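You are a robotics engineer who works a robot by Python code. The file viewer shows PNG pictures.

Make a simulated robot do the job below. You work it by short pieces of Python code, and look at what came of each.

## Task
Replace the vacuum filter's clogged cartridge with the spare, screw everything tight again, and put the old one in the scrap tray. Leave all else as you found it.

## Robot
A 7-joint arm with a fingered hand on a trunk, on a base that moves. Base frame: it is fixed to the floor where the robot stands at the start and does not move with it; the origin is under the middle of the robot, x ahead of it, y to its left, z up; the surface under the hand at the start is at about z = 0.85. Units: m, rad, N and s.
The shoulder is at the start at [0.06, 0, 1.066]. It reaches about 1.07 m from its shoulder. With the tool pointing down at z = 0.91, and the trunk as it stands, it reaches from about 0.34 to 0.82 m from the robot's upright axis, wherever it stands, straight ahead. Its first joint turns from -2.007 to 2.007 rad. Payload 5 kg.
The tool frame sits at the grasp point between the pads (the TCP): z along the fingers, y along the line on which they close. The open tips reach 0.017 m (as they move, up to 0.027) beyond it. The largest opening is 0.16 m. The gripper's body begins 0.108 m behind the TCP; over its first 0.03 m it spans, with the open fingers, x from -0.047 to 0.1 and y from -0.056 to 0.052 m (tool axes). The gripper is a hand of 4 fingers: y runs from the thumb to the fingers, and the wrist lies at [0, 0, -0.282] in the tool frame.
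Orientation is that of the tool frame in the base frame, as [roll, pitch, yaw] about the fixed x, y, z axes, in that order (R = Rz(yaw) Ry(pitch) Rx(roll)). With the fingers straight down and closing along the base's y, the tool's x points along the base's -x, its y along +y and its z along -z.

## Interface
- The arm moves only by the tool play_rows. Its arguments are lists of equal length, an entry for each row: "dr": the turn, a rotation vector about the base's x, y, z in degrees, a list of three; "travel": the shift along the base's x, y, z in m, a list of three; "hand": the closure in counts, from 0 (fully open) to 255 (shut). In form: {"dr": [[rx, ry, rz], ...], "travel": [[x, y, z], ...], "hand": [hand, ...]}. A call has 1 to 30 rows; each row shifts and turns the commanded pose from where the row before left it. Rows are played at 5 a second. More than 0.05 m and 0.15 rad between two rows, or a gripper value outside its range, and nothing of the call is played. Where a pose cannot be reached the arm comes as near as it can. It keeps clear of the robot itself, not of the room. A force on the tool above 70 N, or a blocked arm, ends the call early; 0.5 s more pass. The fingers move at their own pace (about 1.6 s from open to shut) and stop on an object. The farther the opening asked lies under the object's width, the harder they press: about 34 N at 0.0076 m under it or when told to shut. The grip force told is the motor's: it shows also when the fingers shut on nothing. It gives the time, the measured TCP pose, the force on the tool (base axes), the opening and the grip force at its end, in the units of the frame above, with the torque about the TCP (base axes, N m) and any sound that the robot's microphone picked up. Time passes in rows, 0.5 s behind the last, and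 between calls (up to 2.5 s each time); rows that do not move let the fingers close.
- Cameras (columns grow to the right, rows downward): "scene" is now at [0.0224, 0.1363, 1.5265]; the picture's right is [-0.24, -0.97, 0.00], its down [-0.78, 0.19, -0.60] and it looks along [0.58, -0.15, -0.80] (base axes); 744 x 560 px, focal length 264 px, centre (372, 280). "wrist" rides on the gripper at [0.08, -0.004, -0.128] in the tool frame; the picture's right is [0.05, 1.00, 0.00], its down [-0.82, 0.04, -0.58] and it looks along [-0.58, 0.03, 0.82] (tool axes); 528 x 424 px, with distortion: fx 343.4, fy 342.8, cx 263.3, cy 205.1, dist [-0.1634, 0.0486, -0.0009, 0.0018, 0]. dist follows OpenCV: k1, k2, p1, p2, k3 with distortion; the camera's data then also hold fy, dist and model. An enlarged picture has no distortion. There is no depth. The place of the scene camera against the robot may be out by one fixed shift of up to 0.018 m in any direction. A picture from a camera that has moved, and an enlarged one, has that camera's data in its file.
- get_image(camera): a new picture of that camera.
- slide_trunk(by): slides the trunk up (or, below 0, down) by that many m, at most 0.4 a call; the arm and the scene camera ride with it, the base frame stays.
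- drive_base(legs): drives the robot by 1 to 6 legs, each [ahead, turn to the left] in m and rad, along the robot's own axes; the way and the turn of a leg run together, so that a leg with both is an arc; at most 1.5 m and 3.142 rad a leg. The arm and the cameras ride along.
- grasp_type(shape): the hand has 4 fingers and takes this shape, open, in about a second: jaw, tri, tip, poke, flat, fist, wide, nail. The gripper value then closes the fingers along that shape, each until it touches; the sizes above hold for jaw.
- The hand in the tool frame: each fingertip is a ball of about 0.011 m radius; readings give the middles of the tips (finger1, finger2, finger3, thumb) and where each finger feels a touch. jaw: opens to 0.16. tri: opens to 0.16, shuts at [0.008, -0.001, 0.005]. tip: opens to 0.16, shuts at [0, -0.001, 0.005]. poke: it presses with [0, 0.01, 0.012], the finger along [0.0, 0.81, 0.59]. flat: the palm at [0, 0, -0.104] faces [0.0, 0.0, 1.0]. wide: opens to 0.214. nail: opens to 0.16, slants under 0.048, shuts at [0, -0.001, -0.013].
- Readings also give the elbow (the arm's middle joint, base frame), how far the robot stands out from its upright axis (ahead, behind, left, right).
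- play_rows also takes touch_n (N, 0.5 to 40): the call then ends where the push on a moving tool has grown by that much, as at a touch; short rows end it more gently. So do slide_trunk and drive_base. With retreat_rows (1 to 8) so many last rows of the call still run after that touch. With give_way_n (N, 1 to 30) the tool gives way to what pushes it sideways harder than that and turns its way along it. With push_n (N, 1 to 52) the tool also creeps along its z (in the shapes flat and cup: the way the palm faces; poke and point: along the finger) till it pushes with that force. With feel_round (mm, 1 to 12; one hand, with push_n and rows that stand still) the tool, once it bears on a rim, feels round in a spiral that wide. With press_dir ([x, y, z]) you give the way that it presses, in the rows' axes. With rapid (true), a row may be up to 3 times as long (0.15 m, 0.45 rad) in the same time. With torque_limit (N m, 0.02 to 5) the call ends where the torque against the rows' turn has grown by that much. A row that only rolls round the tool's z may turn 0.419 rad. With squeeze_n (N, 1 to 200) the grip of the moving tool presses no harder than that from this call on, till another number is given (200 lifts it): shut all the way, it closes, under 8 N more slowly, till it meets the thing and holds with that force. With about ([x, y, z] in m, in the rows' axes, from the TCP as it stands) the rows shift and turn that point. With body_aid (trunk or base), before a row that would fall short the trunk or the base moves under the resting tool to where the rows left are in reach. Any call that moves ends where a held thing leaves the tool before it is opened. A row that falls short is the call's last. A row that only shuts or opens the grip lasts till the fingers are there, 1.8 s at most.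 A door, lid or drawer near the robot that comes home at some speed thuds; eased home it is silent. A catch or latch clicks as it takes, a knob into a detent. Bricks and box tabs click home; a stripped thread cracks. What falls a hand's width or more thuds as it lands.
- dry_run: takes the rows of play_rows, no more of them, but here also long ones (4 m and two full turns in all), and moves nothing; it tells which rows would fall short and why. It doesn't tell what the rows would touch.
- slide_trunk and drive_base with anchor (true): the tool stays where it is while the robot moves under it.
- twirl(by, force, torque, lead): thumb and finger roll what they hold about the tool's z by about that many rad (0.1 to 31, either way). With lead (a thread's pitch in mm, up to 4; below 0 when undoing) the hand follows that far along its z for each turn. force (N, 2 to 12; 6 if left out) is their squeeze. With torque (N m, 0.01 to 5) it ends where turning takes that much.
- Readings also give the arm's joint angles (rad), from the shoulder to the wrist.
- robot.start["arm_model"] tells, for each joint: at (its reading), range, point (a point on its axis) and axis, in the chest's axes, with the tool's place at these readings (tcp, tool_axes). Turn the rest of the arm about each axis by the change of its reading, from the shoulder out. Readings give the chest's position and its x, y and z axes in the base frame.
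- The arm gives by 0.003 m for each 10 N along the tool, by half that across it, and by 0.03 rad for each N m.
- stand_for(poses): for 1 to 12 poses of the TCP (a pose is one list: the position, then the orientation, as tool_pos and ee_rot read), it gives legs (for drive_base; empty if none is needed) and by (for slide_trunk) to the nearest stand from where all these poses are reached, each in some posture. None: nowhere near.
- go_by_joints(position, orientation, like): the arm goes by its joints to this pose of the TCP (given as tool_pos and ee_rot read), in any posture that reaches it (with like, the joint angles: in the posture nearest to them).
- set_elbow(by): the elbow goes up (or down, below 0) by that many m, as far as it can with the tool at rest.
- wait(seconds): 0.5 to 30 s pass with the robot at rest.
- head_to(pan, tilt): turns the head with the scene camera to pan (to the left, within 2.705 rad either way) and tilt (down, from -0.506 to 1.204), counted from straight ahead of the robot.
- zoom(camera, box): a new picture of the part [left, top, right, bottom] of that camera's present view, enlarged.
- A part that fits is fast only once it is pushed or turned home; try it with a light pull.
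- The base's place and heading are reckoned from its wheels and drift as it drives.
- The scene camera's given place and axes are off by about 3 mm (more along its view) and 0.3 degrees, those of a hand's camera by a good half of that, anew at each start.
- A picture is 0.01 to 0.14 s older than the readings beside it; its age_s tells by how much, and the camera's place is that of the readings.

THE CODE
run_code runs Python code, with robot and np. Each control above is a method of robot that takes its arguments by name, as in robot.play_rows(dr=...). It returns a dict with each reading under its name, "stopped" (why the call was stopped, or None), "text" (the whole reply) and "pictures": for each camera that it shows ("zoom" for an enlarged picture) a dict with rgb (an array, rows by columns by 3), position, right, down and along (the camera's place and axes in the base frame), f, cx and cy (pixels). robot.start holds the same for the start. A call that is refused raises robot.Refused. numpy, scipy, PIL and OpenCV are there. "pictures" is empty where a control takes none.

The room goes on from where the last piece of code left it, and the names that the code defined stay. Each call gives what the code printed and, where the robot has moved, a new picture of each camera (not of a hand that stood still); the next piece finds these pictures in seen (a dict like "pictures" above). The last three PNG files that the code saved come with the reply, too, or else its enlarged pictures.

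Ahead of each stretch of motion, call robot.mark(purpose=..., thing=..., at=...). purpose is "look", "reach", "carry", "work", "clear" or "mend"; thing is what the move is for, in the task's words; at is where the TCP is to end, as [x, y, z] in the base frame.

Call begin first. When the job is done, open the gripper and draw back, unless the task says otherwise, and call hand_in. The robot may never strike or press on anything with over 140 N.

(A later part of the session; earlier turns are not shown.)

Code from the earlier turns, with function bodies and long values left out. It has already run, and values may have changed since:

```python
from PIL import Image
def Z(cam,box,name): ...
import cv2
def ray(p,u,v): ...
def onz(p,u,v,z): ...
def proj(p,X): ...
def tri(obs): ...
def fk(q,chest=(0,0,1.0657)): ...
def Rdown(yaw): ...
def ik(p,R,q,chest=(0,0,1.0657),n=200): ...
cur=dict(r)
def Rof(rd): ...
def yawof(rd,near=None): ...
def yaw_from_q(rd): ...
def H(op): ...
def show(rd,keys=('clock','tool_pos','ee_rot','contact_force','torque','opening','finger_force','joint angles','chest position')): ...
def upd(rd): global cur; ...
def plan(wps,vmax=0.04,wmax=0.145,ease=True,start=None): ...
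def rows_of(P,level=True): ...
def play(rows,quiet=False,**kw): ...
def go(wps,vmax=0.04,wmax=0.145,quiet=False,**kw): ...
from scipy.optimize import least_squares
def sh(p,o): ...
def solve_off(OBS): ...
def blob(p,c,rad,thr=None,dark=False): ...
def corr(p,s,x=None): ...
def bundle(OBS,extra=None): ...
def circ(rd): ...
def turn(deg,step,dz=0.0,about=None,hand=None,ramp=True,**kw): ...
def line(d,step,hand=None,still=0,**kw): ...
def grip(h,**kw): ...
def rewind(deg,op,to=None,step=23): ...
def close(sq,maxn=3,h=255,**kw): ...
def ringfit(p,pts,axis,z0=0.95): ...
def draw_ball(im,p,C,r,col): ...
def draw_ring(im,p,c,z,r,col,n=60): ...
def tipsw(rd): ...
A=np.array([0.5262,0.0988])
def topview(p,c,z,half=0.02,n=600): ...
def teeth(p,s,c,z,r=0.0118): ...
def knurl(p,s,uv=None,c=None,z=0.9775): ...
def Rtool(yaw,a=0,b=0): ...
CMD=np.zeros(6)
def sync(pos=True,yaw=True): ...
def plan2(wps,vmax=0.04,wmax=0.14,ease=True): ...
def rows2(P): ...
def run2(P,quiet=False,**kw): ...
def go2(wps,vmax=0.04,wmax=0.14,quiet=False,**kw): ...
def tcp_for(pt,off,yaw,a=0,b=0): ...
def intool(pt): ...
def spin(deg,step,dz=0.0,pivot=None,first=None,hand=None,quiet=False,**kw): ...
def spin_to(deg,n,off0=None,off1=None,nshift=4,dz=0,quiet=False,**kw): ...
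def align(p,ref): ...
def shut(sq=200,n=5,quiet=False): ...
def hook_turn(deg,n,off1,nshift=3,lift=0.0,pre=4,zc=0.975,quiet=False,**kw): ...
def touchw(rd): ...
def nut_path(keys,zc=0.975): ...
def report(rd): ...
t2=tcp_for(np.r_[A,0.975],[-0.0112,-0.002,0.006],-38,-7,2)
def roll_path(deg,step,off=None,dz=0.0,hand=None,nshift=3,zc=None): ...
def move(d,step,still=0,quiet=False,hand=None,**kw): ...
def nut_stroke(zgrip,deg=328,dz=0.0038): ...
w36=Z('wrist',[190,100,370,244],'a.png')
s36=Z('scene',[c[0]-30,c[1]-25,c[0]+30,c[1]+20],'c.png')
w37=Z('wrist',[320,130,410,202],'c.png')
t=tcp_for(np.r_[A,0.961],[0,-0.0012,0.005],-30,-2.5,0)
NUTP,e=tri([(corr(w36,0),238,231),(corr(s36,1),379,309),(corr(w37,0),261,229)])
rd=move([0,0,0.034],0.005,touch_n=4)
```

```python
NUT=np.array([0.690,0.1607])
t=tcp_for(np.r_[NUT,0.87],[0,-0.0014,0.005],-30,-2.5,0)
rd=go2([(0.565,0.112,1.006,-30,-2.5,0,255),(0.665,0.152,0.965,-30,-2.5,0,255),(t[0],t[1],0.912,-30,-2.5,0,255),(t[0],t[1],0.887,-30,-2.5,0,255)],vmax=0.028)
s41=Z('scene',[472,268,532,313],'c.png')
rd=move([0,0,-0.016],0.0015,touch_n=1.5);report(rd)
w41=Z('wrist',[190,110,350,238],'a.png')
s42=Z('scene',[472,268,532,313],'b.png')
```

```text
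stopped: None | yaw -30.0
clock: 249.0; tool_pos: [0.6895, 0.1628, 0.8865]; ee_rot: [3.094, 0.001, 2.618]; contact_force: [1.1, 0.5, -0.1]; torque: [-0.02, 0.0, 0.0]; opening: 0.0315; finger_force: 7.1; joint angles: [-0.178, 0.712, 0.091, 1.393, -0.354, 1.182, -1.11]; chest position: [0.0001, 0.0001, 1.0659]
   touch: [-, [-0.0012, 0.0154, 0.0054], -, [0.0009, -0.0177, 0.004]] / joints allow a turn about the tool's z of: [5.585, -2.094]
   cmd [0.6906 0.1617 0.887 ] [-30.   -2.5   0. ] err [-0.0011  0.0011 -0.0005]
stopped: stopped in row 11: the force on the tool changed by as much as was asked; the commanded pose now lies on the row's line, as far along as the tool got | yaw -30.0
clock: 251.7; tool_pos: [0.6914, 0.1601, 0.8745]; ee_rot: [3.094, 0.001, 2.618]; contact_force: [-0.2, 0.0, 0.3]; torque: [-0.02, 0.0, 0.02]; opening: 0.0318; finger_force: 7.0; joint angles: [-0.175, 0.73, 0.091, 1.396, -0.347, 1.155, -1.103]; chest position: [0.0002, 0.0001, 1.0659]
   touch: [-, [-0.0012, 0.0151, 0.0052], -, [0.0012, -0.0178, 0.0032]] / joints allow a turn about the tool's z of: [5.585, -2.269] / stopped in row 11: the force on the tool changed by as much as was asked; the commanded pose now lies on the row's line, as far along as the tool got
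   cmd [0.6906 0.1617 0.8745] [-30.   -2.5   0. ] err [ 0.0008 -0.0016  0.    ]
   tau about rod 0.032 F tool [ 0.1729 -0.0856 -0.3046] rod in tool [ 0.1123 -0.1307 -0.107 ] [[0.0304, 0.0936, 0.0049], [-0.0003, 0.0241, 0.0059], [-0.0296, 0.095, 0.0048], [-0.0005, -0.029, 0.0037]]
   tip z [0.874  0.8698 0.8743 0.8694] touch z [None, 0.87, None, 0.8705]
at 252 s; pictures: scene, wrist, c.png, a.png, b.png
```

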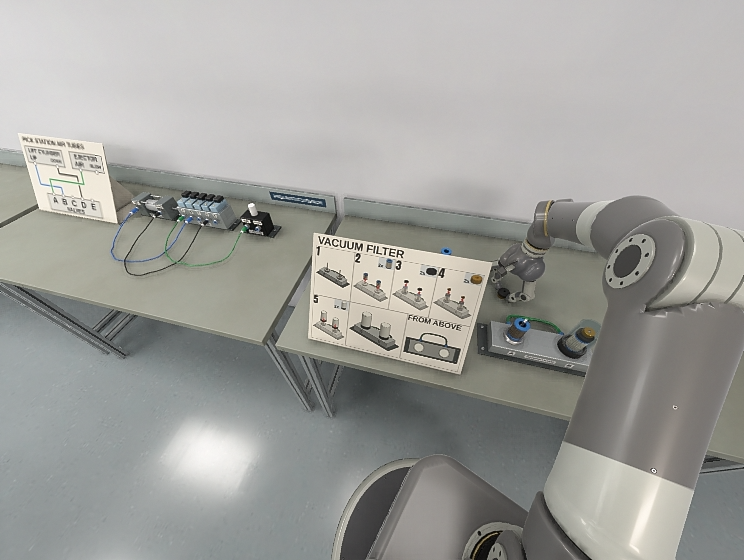

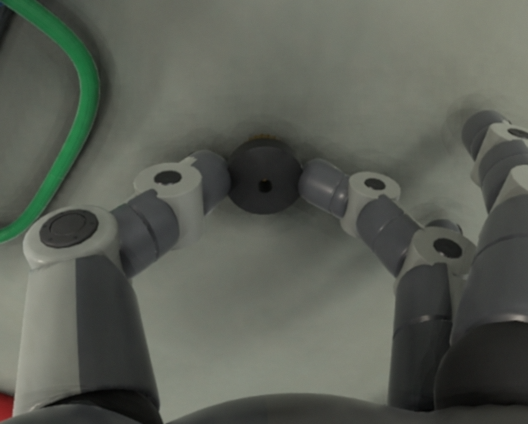

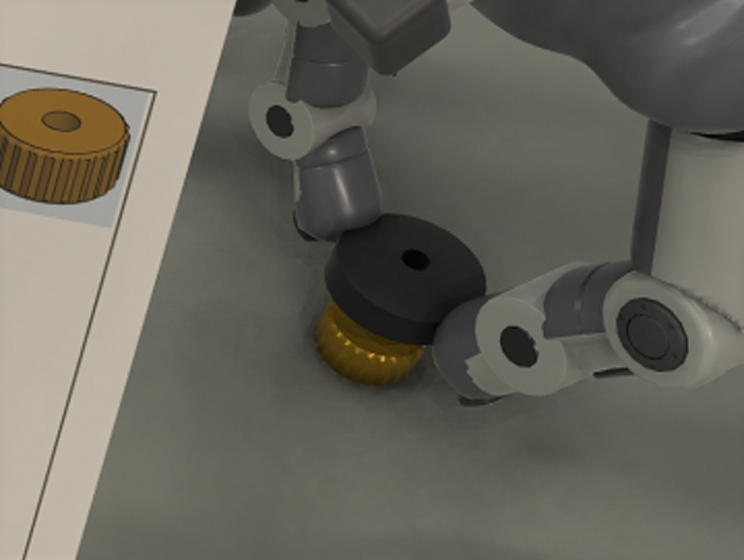

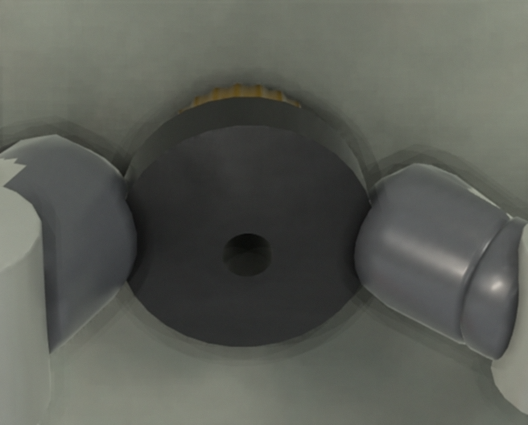

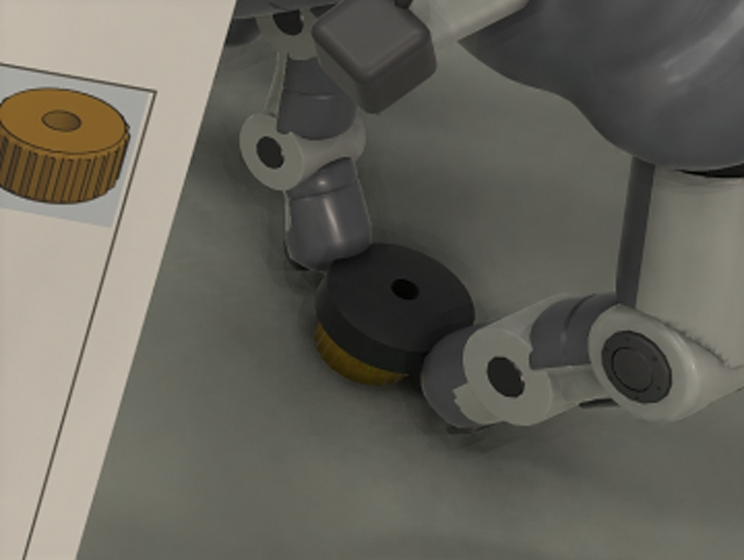

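```python
robot.mark(purpose='clear',thing='black disc of filter A',at=[0.688,0.16,0.92])
rd=grip(H(0.054),quiet=True)
w43=Z('wrist',[190,110,350,238],'c.png');DISCREL=dict(cur)
robot.mark(purpose='reach',thing='clogged cartridge',at=[0.526,0.099,0.947])
t=tcp_for(np.r_[A,0.942],[0,-0.0014,0.005],-24,-2.5,-12);print(t)
rd=go2([(0.688,0.160,0.92,-30,-2.5,-2,H(0.056)),(0.62,0.135,0.995,-27,-2.5,-8,H(0.058)),(t[0]+0.012,t[1]+0.003,1.003,-24,-2.5,-12,H(0.058)),(t[0],t[1],0.98,-24,-2.5,-12,H(0.056)),(*t,-24,-2.5,-12,H(0.054))],vmax=0.03)
print(intool(np.r_[A,0.942]))
s43=Z('scene',[472,268,532,313],'b.png')
w44=Z('wrist',[170,90,370,250],'a.png')
```

```text
[0.5257 0.1003 0.9469]
stopped: None | yaw -24.3
clock: 256.0; tool_pos: [0.5245, 0.0995, 0.9464]; ee_rot: [3.097, 0.211, 2.712]; contact_force: [0.9, 0.6, -0.3]; torque: [-0.03, -0.04, -0.04]; opening: 0.0552; finger_force: 0.1; joint angles: [-0.201, 0.143, 0.077, 2.124, -0.387, 0.803, -0.953]; chest position: [0.0002, 0.0001, 1.0659]
   joints allow a turn about the tool's z of: [4.014, -2.094]
   cmd [0.5257 0.1003 0.9469] [-24.   -2.5 -12. ] err [-0.0012 -0.0008 -0.0005]
[-0.0009 -0.0001  0.0047]
at 256 s; pictures: scene, wrist, c.png, b.png, a.png
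```

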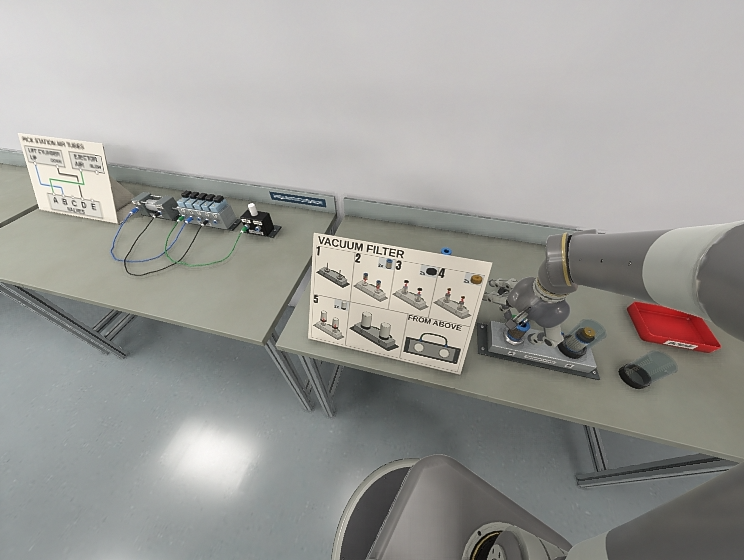

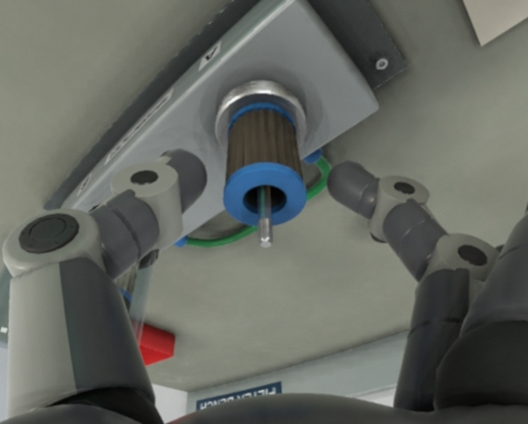

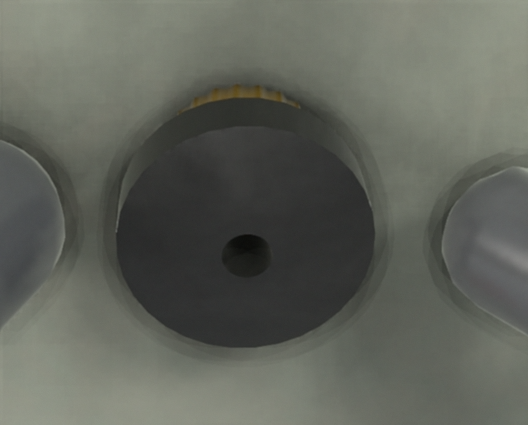

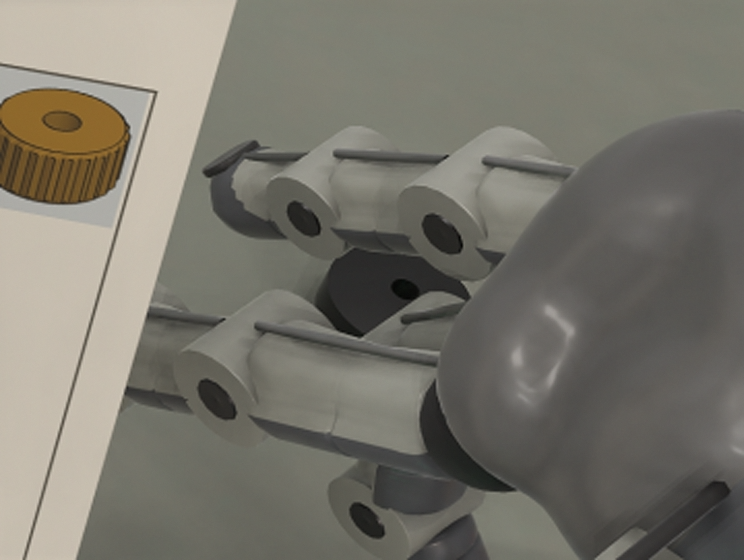

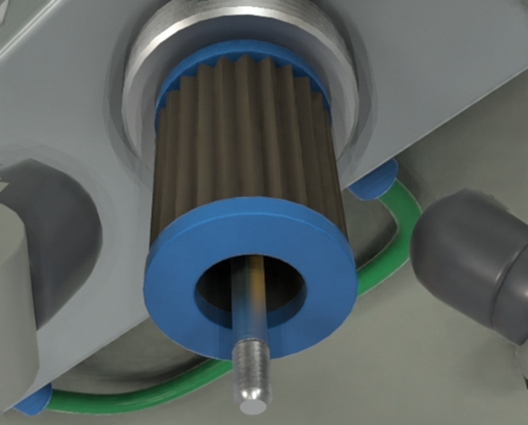

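```python
rd=shut(14,n=4);report(rd)
w45=Z('wrist',[170,90,370,250],'c.png');CARTG=dict(cur)
robot.mark(purpose='carry',thing='clogged cartridge',at=[0.815,-0.25,0.897])
rd=move([0,0,0.018],0.005,touch_n=6,quiet=True)
if not rd['stopped']: rd=go2([(CMD[0],CMD[1],1.038,-24,-2.5,-12,255)],vmax=0.02)
else: show(rd)
tc=corr(t2,1);TR=np.array([onz(tc,u,v,0.886) for u,v in ((145,125),(500,183),(637,382),(235,312))]);print(TR,TR.mean(0))
for p in ([0.815,-0.25,0.897],[0.825,-0.275,0.897]):
    q,e=ik(np.array(p),Rtool(*np.radians([-24,-2.5,-12])),np.array(cur['joint angles']));print(q,e)
w46=Z('wrist',[150,30,390,222],'a.png')
a32=Z('scene',[485,290,561,360],'b.png')
```

```text
stopped: None | yaw -24.3
clock: 258.1; tool_pos: [0.5246, 0.0992, 0.9468]; ee_rot: [3.097, 0.213, 2.712]; contact_force: [-0.9, -0.1, -0.7]; torque: [-0.06, 0.0, 0.0]; opening: 0.0298; finger_force: 13.5; joint angles: [-0.199, 0.143, 0.077, 2.124, -0.387, 0.803, -0.955]; chest position: [0.0001, 0.0001, 1.0659]
   mean force: [-0.14, -0.27, 0.19] / touch: [-, [0.0003, 0.0163, 0.0054], -, [-0.0004, -0.0182, 0.0037]] / joints allow a turn about the tool's z of: [4.014, -2.094]
[[0.0306, 0.1048, -0.0015], [-0.0002, 0.0246, 0.0059], [-0.0306, 0.1051, -0.0009], [-0.0002, -0.0267, 0.0046]]
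   tau about rod 0.001 F tool [ 0.907  -0.4885  0.4987] rod in tool [-0.0075  0.0015 -0.0272] [[0.0306, 0.1048, -0.0015], [-0.0002, 0.0246, 0.0059], [-0.0306, 0.1051, -0.0009], [-0.0002, -0.0267, 0.0046]]
   tip z [0.9464 0.9422 0.9587 0.9412] touch z [None, 0.9422, None, 0.9425]
stopped: None | yaw -24.3
clock: 260.9; tool_pos: [0.5244, 0.1009, 1.0386]; ee_rot: [3.097, 0.213, 2.712]; contact_force: [0.1, 0.5, 0.0]; torque: [-0.01, -0.01, 0.03]; opening: 0.0298; finger_force: 14.0; joint angles: [-0.19, 0.031, 0.082, 1.997, -0.422, 1.082, -1.098]; chest position: [0.0, 0.0001, 1.0659]
   touch: [-, [0.0, 0.0166, 0.0055], -, [0.0004, -0.0178, 0.0038]] / joints allow a turn about the tool's z of: [4.014, -1.92]
   cmd [0.5257 0.1003 1.038 ] [-24.   -2.5 -12. ] err [-0.0013  0.0006  0.0006]
Traceback (most recent call last):
  File "code92", line 7, in <module>
    tc=corr(t2,1);TR=np.array([onz(tc,u,v,0.886) for u,v in ((145,125),(500,183),(637,382),(235,312))]);print(TR,TR.mean(0))
  File "code17", line 7, in corr
    M=np.array([p['right'],p['down'],p['along']],float).T
                ~^^^^^^^^^
IndexError: only integers, slices (`:`), ellipsis (`...`), numpy.newaxis (`None`) and integer or boolean arrays are valid indices
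at 261 s; pictures: scene, wrist, c.png
```

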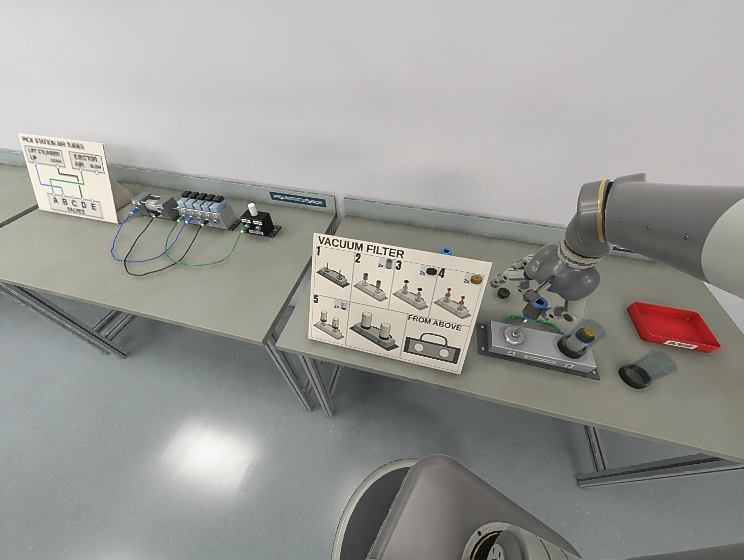

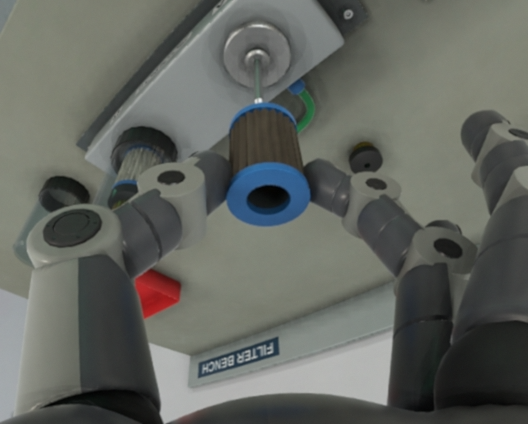

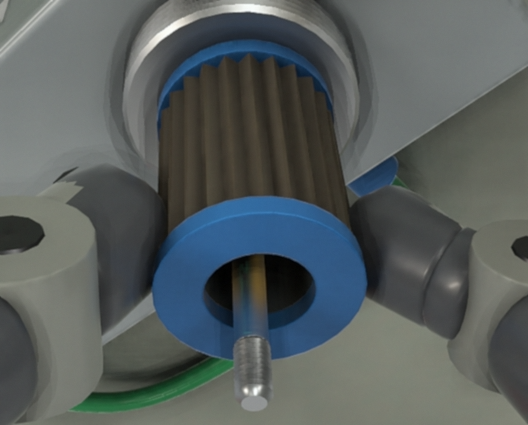

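```python
w46=Z('wrist',[190,10,330,122],'a.png')
a32=Z('scene',[492,305,544,355],'b.png')
sT=Z('scene',[610,280,740,378],'c.png')
tc=corr(sT,1);TR=np.array([onz(tc,u,v,0.886) for u,v in ((145,125),(500,183),(637,382),(235,312))]);print(TR,TR.mean(0))
for p in ([0.815,-0.25,0.897],[0.825,-0.275,0.897],[0.825,-0.275,0.97]):
    q,e=ik(np.array(p),Rtool(*np.radians([-24,-2.5,-12])),np.array(cur['joint angles']));print(q,e)
```

```text
[[ 0.8595 -0.1743  0.886 ]
 [ 0.9179 -0.3244  0.886 ]
 [ 0.8117 -0.3646  0.886 ]
 [ 0.7513 -0.2119  0.886 ]] [ 0.8351 -0.2688  0.886 ]
[ 0.2979  1.001  -0.0716  0.8472 -0.2597  1.2756 -1.8682] 3.282206475482486e-07
[ 0.327   1.0859 -0.0821  0.6857 -0.2771  1.3719 -1.9271] 5.639673833028839e-07
[ 0.3261  1.082  -0.1112  0.509  -0.3431  1.6024 -2.0084] 1.2938612045364693e-06
at 261 s; pictures: a.png, b.png, c.png
```

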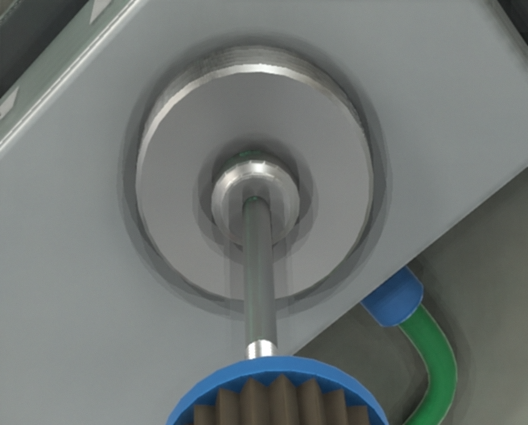

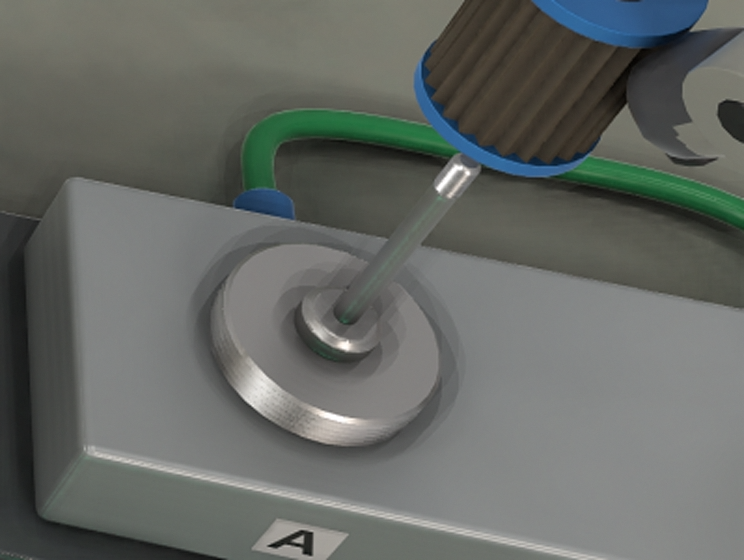

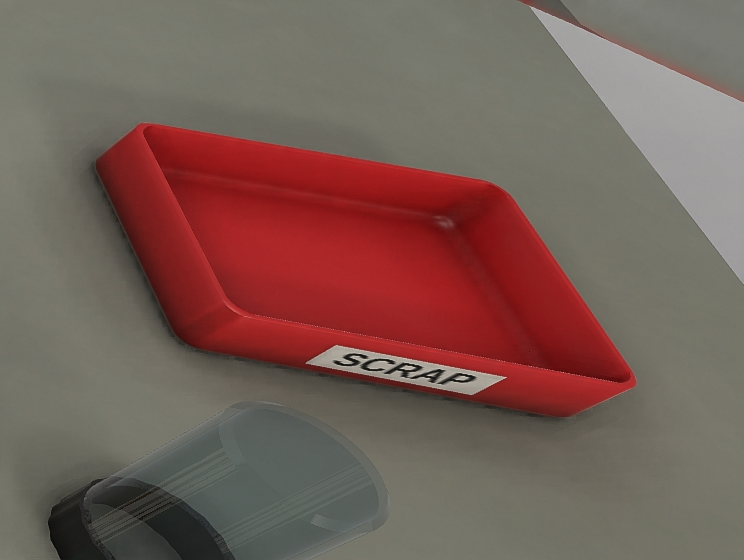

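```python
TP=np.array([0.8274,-0.2563])
robot.mark(purpose='carry',thing='clogged cartridge',at=[TP[0],TP[1],0.895])
wps=[(0.62,0.045,1.045,-24,-2.5,-12,255),(0.78,-0.19,1.0,-24,-2.5,-12,255),(TP[0],TP[1],0.95,-24,-2.5,-12,255)]
P=plan2(wps,vmax=0.04);print(robot.dry_run(**rows2(P))['text'])
rd=run2(P)
W47=robot.get_image(camera='wrist')['pictures']['wrist'];im=W47['rgb'].copy();pc=corr(W47,0)
for k in range(4):
    for u,v in proj(pc,np.linspace(TR[k],TR[(k+1)%4],30)): cv2.circle(im,(int(u),int(v)),1,(0,255,0),-1)
draw_ring(im,pc,TP,0.853,0.0175,(255,255,0),24)
Image.fromarray(im).resize((1056,848)).save('a.png')
```

```text
every row is in reach
fingertips at the last pose, as now bent (base frame): [[0.839, -0.159, 0.944], [0.838, -0.236, 0.945], [0.893, -0.184, 0.956], [0.817, -0.282, 0.944]]
stopped: None | yaw -24.3
clock: 264.1; tool_pos: [0.8276, -0.2589, 0.9507]; ee_rot: [3.097, 0.211, 2.712]; contact_force: [0.0, -0.8, -0.3]; torque: [0.0, 0.0, -0.01]; opening: 0.0299; finger_force: 13.5; joint angles: [0.326, 1.051, -0.026, 0.616, -0.384, 1.499, -1.929]; chest position: [0.0001, 0.0, 1.066]
   touch: [-, [-0.0003, 0.0167, 0.0062], -, [-0.0004, -0.0173, 0.0041]] / joints allow a turn about the tool's z of: [5.236, -1.047]
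   cmd [ 0.8274 -0.2563  0.95  ] [-24.   -2.5 -12. ] err [ 0.0002 -0.0026  0.0007]
at 264 s; pictures: scene, wrist, a.png
```

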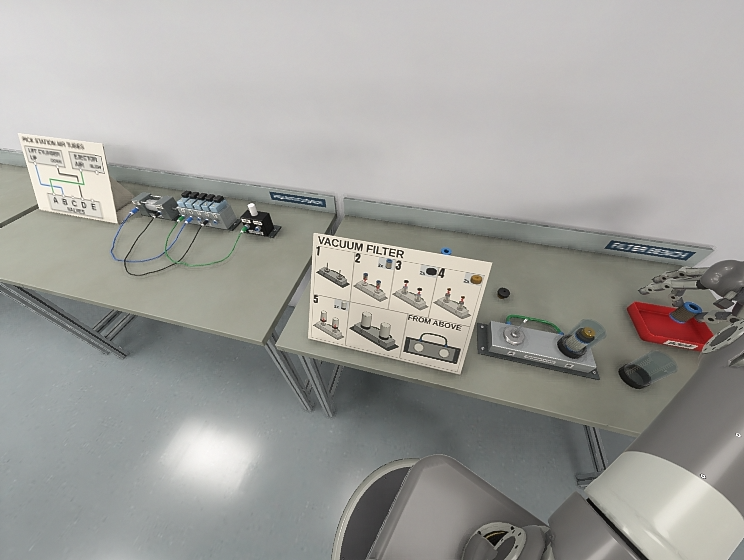

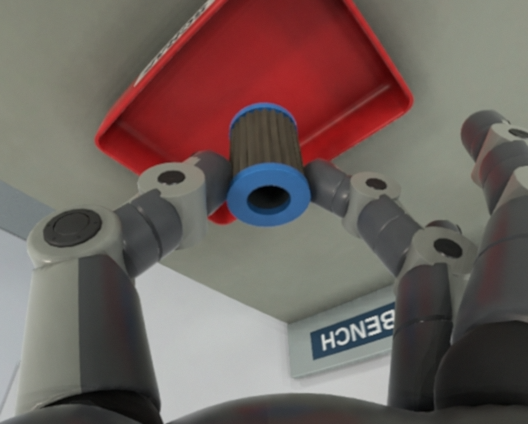

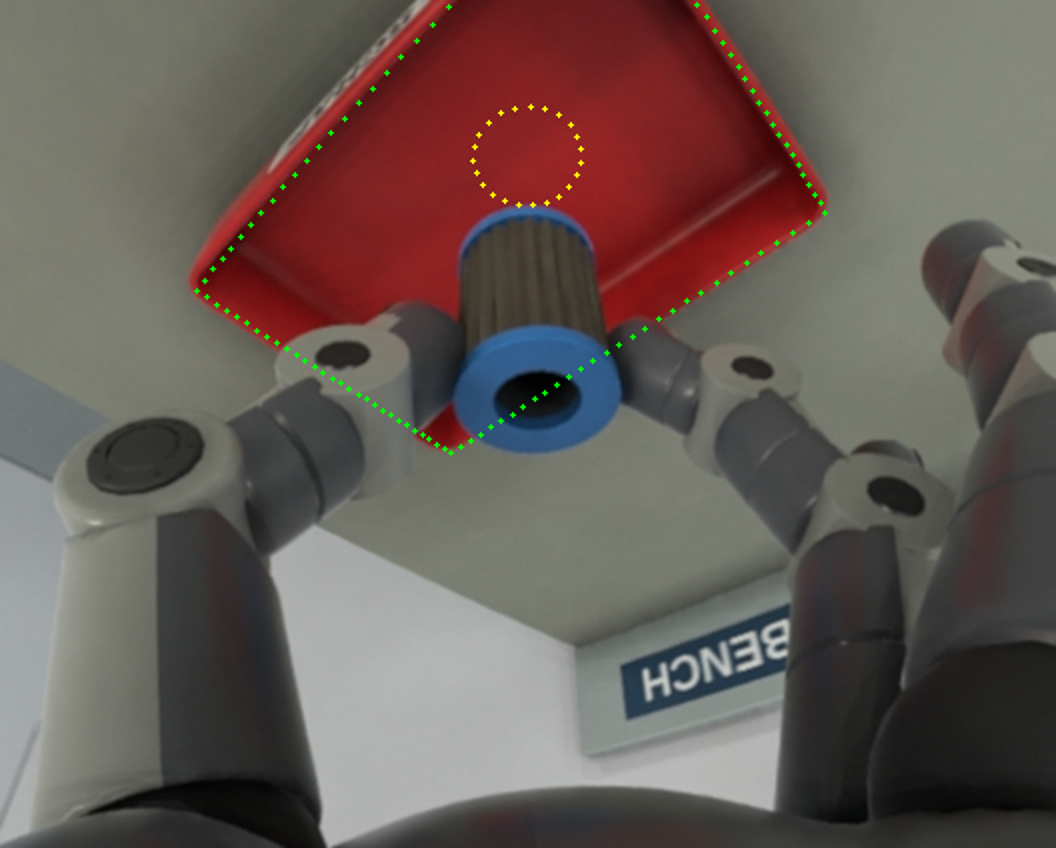

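```python
rd=go2([(TP[0],TP[1]+0.004,0.906,-24,-2.5,-12,255)],vmax=0.018,quiet=True)
rd=move([0,0,-0.018],0.002,touch_n=2);print(np.array(tipsw(rd)))
w48=Z('wrist',[130,60,410,284],'a.png')
```

```text
stopped: stopped in row 7: the force on the tool changed by as much as was asked; the commanded pose now lies on the row's line, as far along as the tool got | yaw -24.3
clock: 267.5; tool_pos: [0.8282, -0.2549, 0.8958]; ee_rot: [3.094, 0.212, 2.713]; contact_force: [-0.5, -0.7, 0.5]; torque: [-0.02, 0.01, -0.02]; opening: 0.0299; finger_force: 14.0; joint angles: [0.325, 1.056, -0.005, 0.745, -0.339, 1.326, -1.859]; chest position: [0.0002, 0.0, 1.0659]
   touch: [-, [-0.0007, 0.018, 0.0057], -, [0.0001, -0.0172, 0.0044]] / joints allow a turn about the tool's z of: [5.236, -1.222] / stopped in row 7: the force on the tool changed by as much as was asked; the commanded pose now lies on the row's line, as far along as the tool got
   cmd [ 0.8274 -0.2523  0.8958] [-24.   -2.5 -12. ] err [ 0.0008 -0.0026  0.    ]
[[ 0.8408 -0.1573  0.8899]
 [ 0.8396 -0.2328  0.8912]
 [ 0.8931 -0.1817  0.9029]
 [ 0.8185 -0.2796  0.8901]]
at 268 s; pictures: scene, wrist, a.png
```

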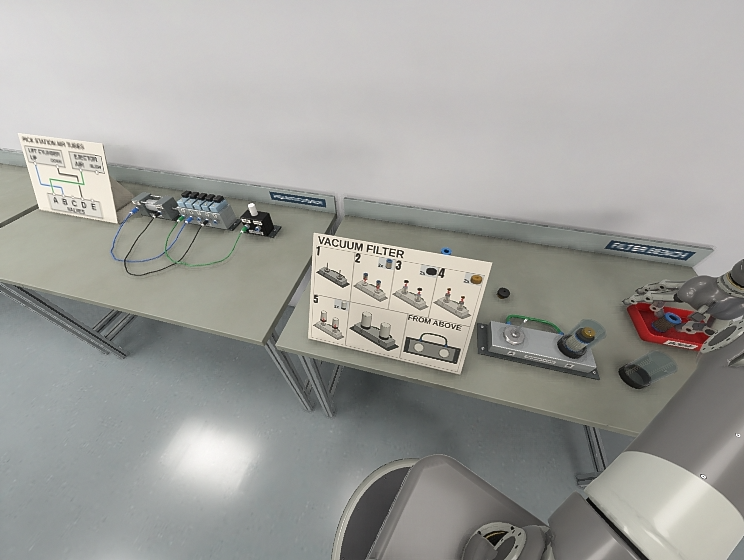

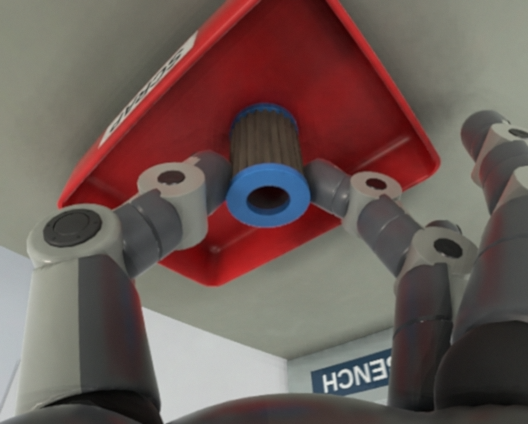

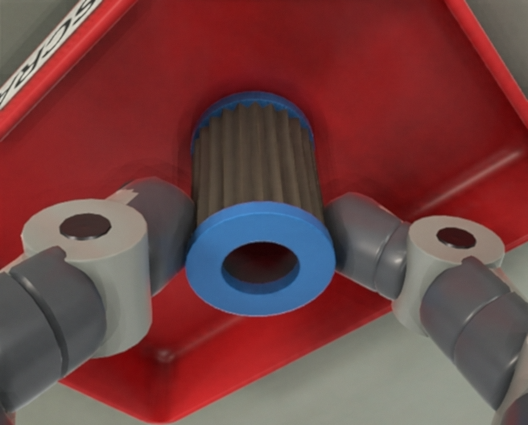

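```python
CE0=np.array([0.508,0.225,1.118]);CE1=np.array([0.352,0.61,1.122])
def card_clear(P):
    q=np.array(cur['joint angles']);out=[]
    E=np.linspace(CE0,CE1,60)
    for p in P:
        q,e=ik(p[:3],Rtool(*p[3:6]),q);pts=fk(q)[2]
        seg=np.vstack([np.linspace(pts[3],pts[4],8),np.linspace(pts[4],pts[5],16),np.linspace(pts[5],p[:3],16)])
        out.append(np.linalg.norm(seg[:,None]-E[None],axis=2).min())
    return np.array(out)
SP=np.array([0.7314,0.3814])
wps=[(0.826,-0.252,0.945,-24,-2.5,-12,H(0.052)),(0.79,-0.08,0.985,-12,-2.5,-12,H(0.06)),(0.765,0.22,0.985,12,-2.5,-12,H(0.065)),(SP[0]-0.004,SP[1]-0.004,0.955,22,-2.5,-12,H(0.065))]
P=plan2(wps+[(SP[0],SP[1],0.89,22,-2.5,-12,H(0.055))]);print(card_clear(P).round(3));print(robot.dry_run(**{k:v[:30] for k,v in rows2(P).items()})['text'])
```

```text
[0.371 0.371 0.371 0.372 0.373 0.374 0.371 0.366 0.352 0.334 0.315 0.295 0.275 0.256 0.238 0.222 0.208 0.196 0.185 0.175 0.165 0.143 0.126 0.118]
every row is in reach
fingertips at the last pose, as now bent (base frame): [[0.669, 0.457, 0.884], [0.723, 0.403, 0.886], [0.724, 0.479, 0.897], [0.742, 0.356, 0.885]]
at 268 s; pictures: scene, wrist
```

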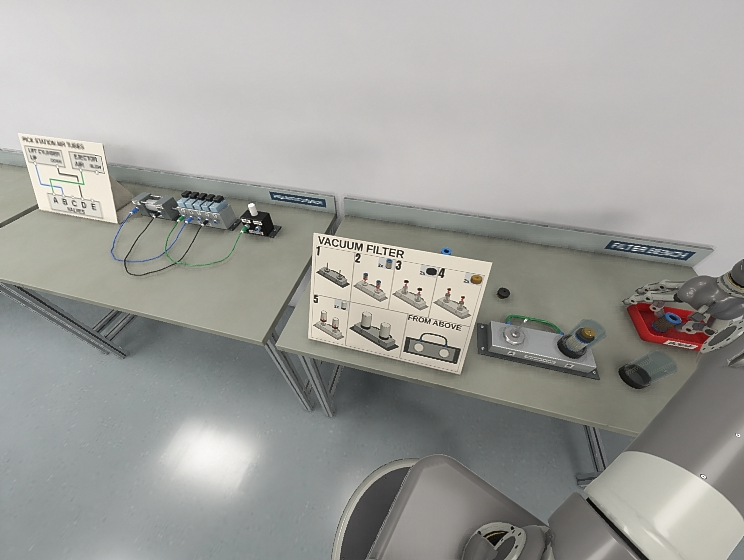

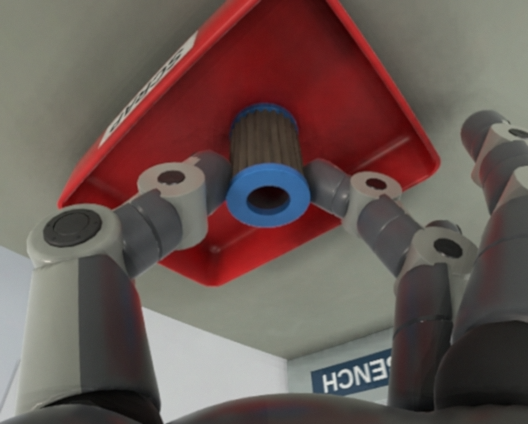

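```python
robot.mark(purpose='clear',thing='clogged cartridge',at=[0.826,-0.252,0.945])
rd=grip(H(0.05),quiet=True)
robot.mark(purpose='reach',thing='spare cartridge',at=[SP[0],SP[1],0.892])
rd=go2(wps)
print(rd['elbow'])
w49=Z('wrist',[190,40,350,168],'a.png')
s49=Z('scene',[400,160,640,340],'b.png')
```

```text
stopped: None | yaw 21.7
clock: 273.5; tool_pos: [0.7245, 0.3763, 0.9541]; ee_rot: [3.099, 0.208, -2.768]; contact_force: [0.7, 0.6, -0.7]; torque: [-0.03, 0.0, 0.05]; opening: 0.0644; finger_force: 0.1; joint angles: [-0.405, 0.85, 0.213, 0.995, -0.531, 1.297, -1.719]; chest position: [0.0003, 0.0002, 1.0659]
   joints allow a turn about the tool's z of: [5.411, -1.396]
   cmd [0.7274 0.3774 0.955 ] [ 22.   -2.5 -12. ] err [-0.0029 -0.0011 -0.0009]
[0.3442, 0.1324, 1.2926]
at 274 s; pictures: scene, wrist, a.png, b.png
```

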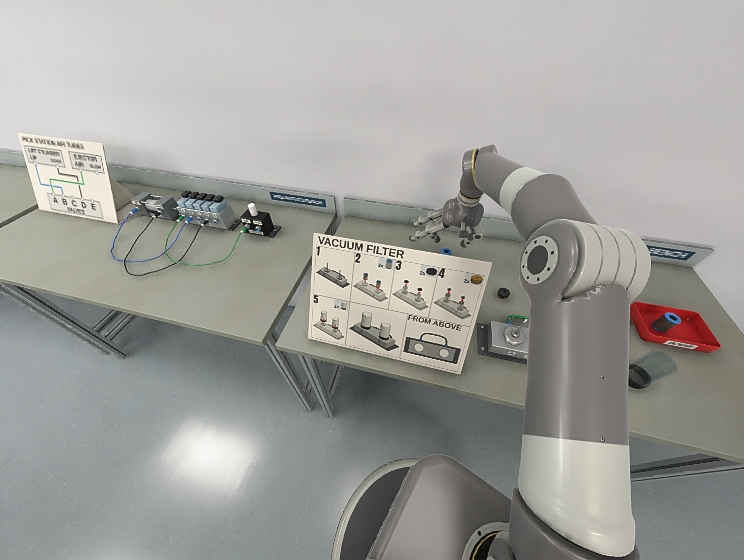

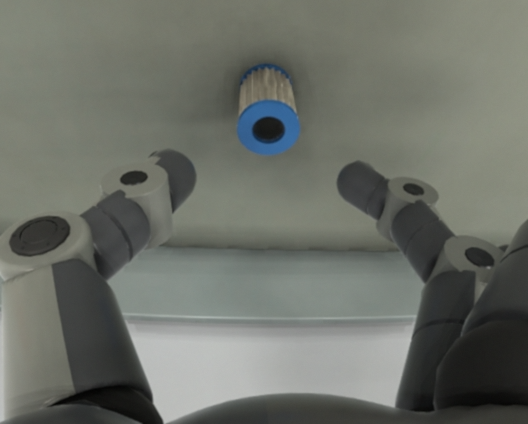

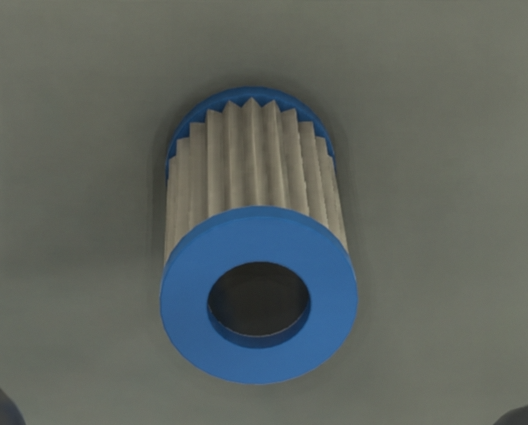

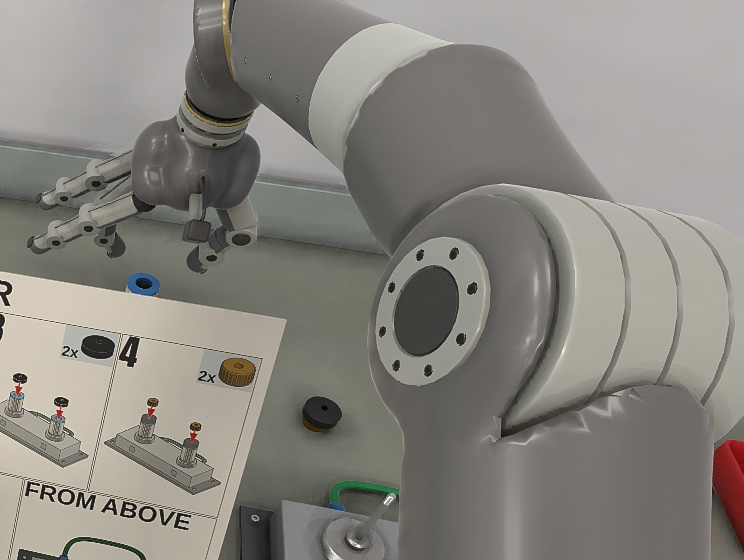

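```python
pc=corr(w49,0)
def circfit(pc,pts,z):
    X=np.array([onz(pc,u,v,z)[:2] for u,v in pts])
    s=least_squares(lambda c:np.linalg.norm(X-c[:2],axis=1)-c[2],np.r_[X.mean(0),0.01],x_scale=0.001);return s.x
for z in (0.898,0.900,0.902):
    print(z,circfit(pc,[(207,305),(311,305),(259,262),(259,348)],z),circfit(pc,[(161,303),(358,303),(259,384),(185,357),(335,357)],z))
SP=circfit(pc,[(207,305),(311,305),(259,262),(259,348)],0.900)[:2]
t=tcp_for(np.r_[SP,0.887],[0,-0.001,0.005],22,-2.5,-12);print(t)
rd=go2([(t[0]+0.001,t[1],0.925,22,-2.5,-12,H(0.06)),(t[0]+0.001,t[1],t[2],22,-2.5,-12,H(0.054))],vmax=0.018)
print(intool(np.r_[SP,0.887]))
w50=Z('wrist',[170,90,370,250],'a.png')
```

```text
0.898 [0.7326 0.3836 0.0095] [0.7327 0.384  0.0181]
0.9 [0.7314 0.383  0.0094] [0.7314 0.3833 0.0179]
0.902 [0.7301 0.3823 0.0093] [0.7302 0.3826 0.0177]
[0.7301 0.3833 0.8919]
stopped: None | yaw 21.6
clock: 275.2; tool_pos: [0.7298, 0.3815, 0.8927]; ee_rot: [3.097, 0.208, -2.769]; contact_force: [-1.0, 0.3, -0.8]; torque: [0.01, -0.03, -0.02]; opening: 0.0545; finger_force: 0.1; joint angles: [-0.407, 0.922, 0.216, 1.025, -0.511, 1.173, -1.663]; chest position: [0.0001, 0.0001, 1.0659]
   joints allow a turn about the tool's z of: [5.411, -1.396]
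   cmd [0.7311 0.3833 0.8919] [ 22.   -2.5 -12. ] err [-0.0013 -0.0018  0.0008]
[-0.0008  0.0005  0.006 ]
at 275 s; pictures: scene, wrist, a.png
```

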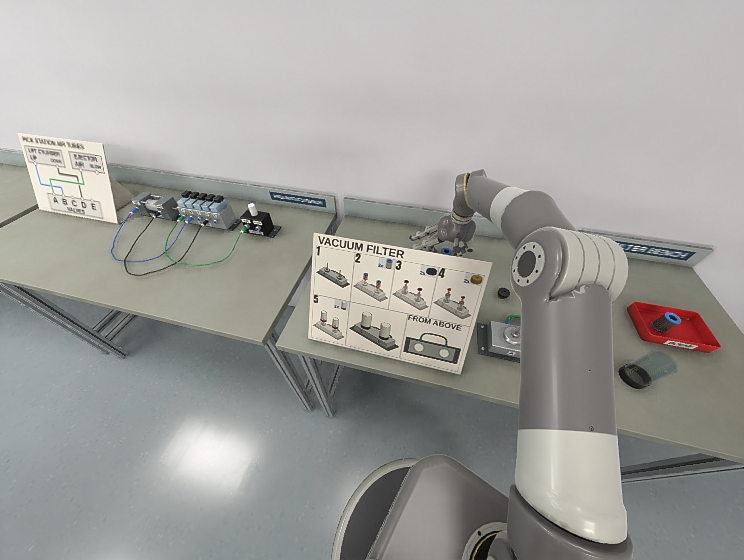

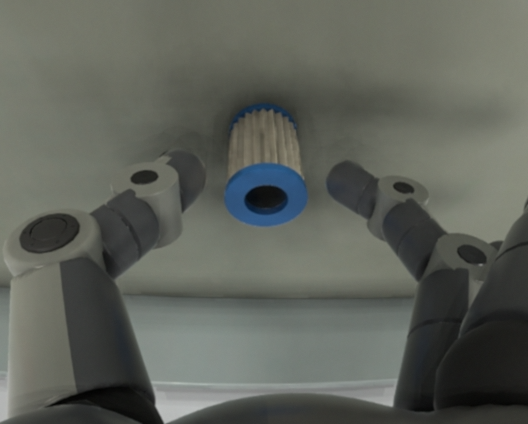

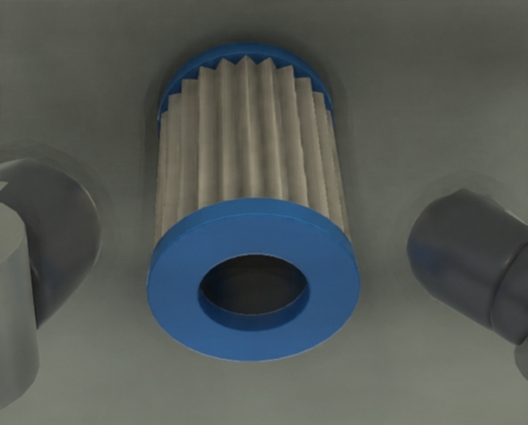

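```python
rd=shut(14,n=4);print(rd['fingertips'])
w51=Z('wrist',[170,90,370,250],'c.png')
robot.mark(purpose='carry',thing='spare cartridge',at=[0.526,0.1,0.947])
t=tcp_for(np.r_[A,0.942],[0,-0.0006,0.005],-24,-2.5,-12)
wps=[(CMD[0]-0.001,CMD[1]-0.002,0.935,22,-2.5,-12,255),(0.715,0.28,1.015,12,-2.5,-12,255),(0.635,0.125,1.045,-14,-2.5,-12,255),(t[0],t[1],1.034,-24,-2.5,-12,255)]
P=plan2(wps,vmax=0.036)
cam=np.array([p[:3]+Rtool(*p[3:6])@np.array([0.09,0,-0.135]) for p in P]);print(np.linalg.norm(cam[:,None]-np.linspace(CE0,CE1,60)[None],axis=2).min(1).round(3),card_clear(P).min())
rd=run2(P)
w52=Z('wrist',[170,20,370,240],'a.png')
a33=Z('scene',[485,290,561,360],'b.png')
```

```text
stopped: None | yaw 21.7
clock: 277.3; tool_pos: [0.7302, 0.3818, 0.8928]; ee_rot: [3.097, 0.208, -2.768]; contact_force: [-0.2, 0.5, 0.3]; torque: [0.03, -0.04, -0.06]; opening: 0.0296; finger_force: 13.4; joint angles: [-0.407, 0.922, 0.216, 1.023, -0.511, 1.175, -1.663]; chest position: [0.0002, 0.0002, 1.0659]
   mean force: [-0.16, 0.1, 0.03] / touch: [-, [0.0001, 0.0169, 0.0047], -, [-0.0008, -0.0176, 0.0046]] / joints allow a turn about the tool's z of: [5.411, -1.396]
[[0.03, 0.1058, -0.0011], [-0.0002, 0.0253, 0.0062], [-0.0309, 0.1059, -0.0005], [0.0005, -0.0266, 0.0039]]
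[[0.03, 0.1058, -0.0011], [-0.0002, 0.0253, 0.0062], [-0.0309, 0.1059, -0.0005], [0.0005, -0.0266, 0.0039]]
[0.188 0.178 0.159 0.141 0.123 0.107 0.093 0.082 0.078 0.079 0.084 0.088 0.095 0.108 0.12  0.126] 0.11925826304637363
stopped: None | yaw -24.1
clock: 280.8; tool_pos: [0.5246, 0.1003, 1.0333]; ee_rot: [3.1, 0.211, 2.716]; contact_force: [-0.1, -0.6, 0.4]; torque: [0.04, -0.03, 0.01]; opening: 0.0295; finger_force: 14.1; joint angles: [-0.239, 0.033, 0.035, 2.005, -0.421, 1.073, -1.094]; chest position: [0.0003, 0.0001, 1.066]
   touch: [-, [-0.0009, 0.0171, 0.0046], -, [-0.0014, -0.0173, 0.0051]] / joints allow a turn about the tool's z of: [4.014, -1.92]
   cmd [0.5254 0.0996 1.034 ] [-24.   -2.5 -12. ] err [-0.0008  0.0007 -0.0007]
at 281 s; pictures: scene, wrist, c.png, a.png, b.png
```

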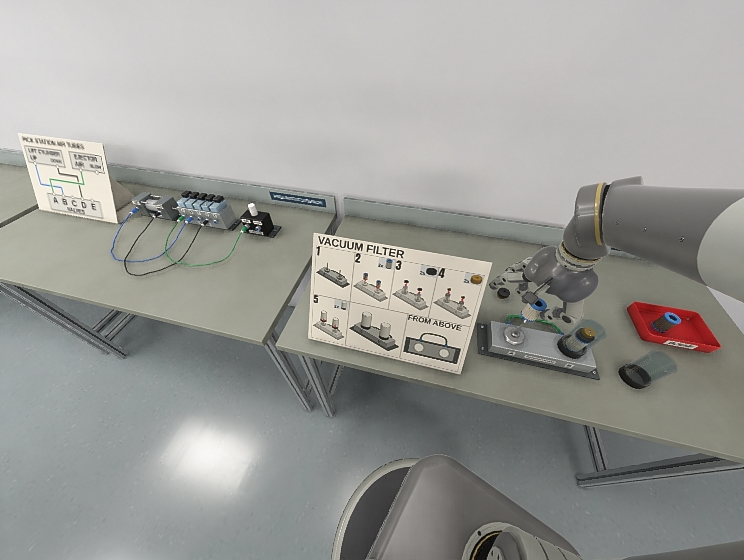

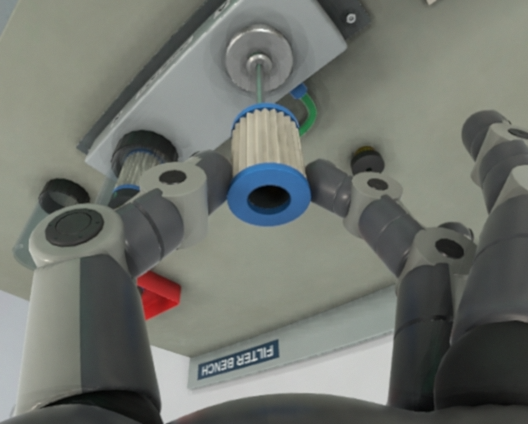

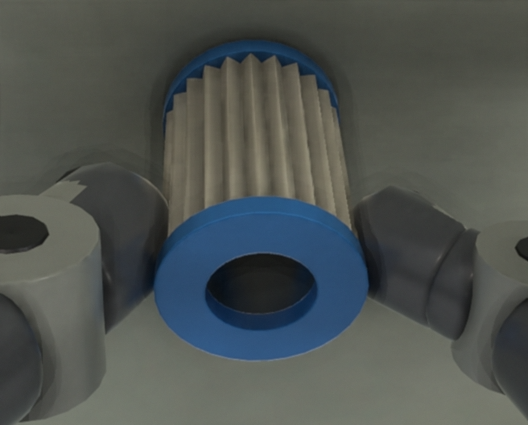

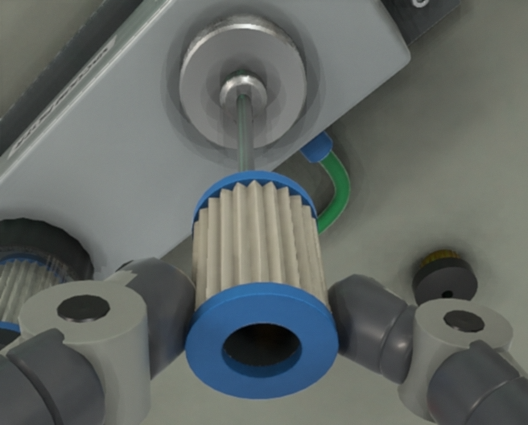

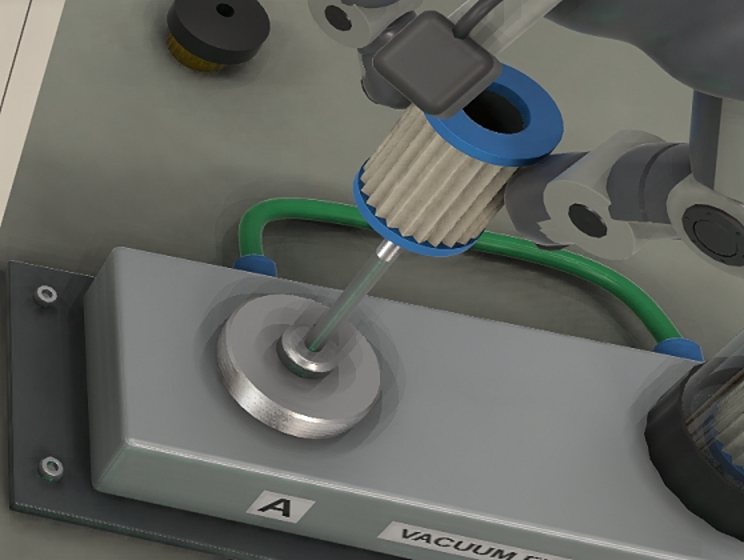

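```python
rd=go2([(0.5253,0.0990,0.99,-24,-2.5,-12,255),(0.5253,0.0990,0.958,-24,-2.5,-12,255)],vmax=0.016)
w53=Z('wrist',[170,70,370,250],'a.png')
a34=Z('scene',[492,305,544,355],'b.png')
def overlay(p,s,rings,name,scale=2):
    pc=corr(p,s);im=cv2.resize(p['rgb'],None,fx=scale,fy=scale,interpolation=cv2.INTER_CUBIC)
    for c,z,r,col in rings:
        t=np.linspace(0,2*np.pi,48)
        for u,v in proj(pc,np.c_[c[0]+r*np.cos(t),c[1]+r*np.sin(t),np.full(48,z)]): cv2.circle(im,(int((u+.5)*scale),int((v+.5)*scale)),1,col,-1)
    Image.fromarray(im).save(name)
zb=cur['tool_pos'][2]-0.0415
overlay(w53,0,[(A,0.905,0.0235,(0,255,0)),(A,zb,0.0178,(255,0,0)),(A,zb+0.05,0.0178,(255,255,0)),(A,0.977,0.002,(255,0,255))],'a.png')
```

```text
stopped: None | yaw -24.2
clock: 282.5; tool_pos: [0.527, 0.0985, 0.9576]; ee_rot: [3.097, 0.211, 2.715]; contact_force: [-0.7, -0.4, -0.1]; torque: [0.01, 0.01, 0.0]; opening: 0.0295; finger_force: 14.1; joint angles: [-0.236, 0.127, 0.035, 2.107, -0.377, 0.84, -0.991]; chest position: [0.0003, 0.0001, 1.066]
   touch: [-, [0.0003, 0.0162, 0.0051], -, [-0.0013, -0.0171, 0.0051]] / joints allow a turn about the tool's z of: [4.014, -2.094]
   cmd [0.5253 0.099  0.958 ] [-24.   -2.5 -12. ] err [ 0.0017 -0.0005 -0.0004]
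at 283 s; pictures: scene, wrist, b.png, a.png
```

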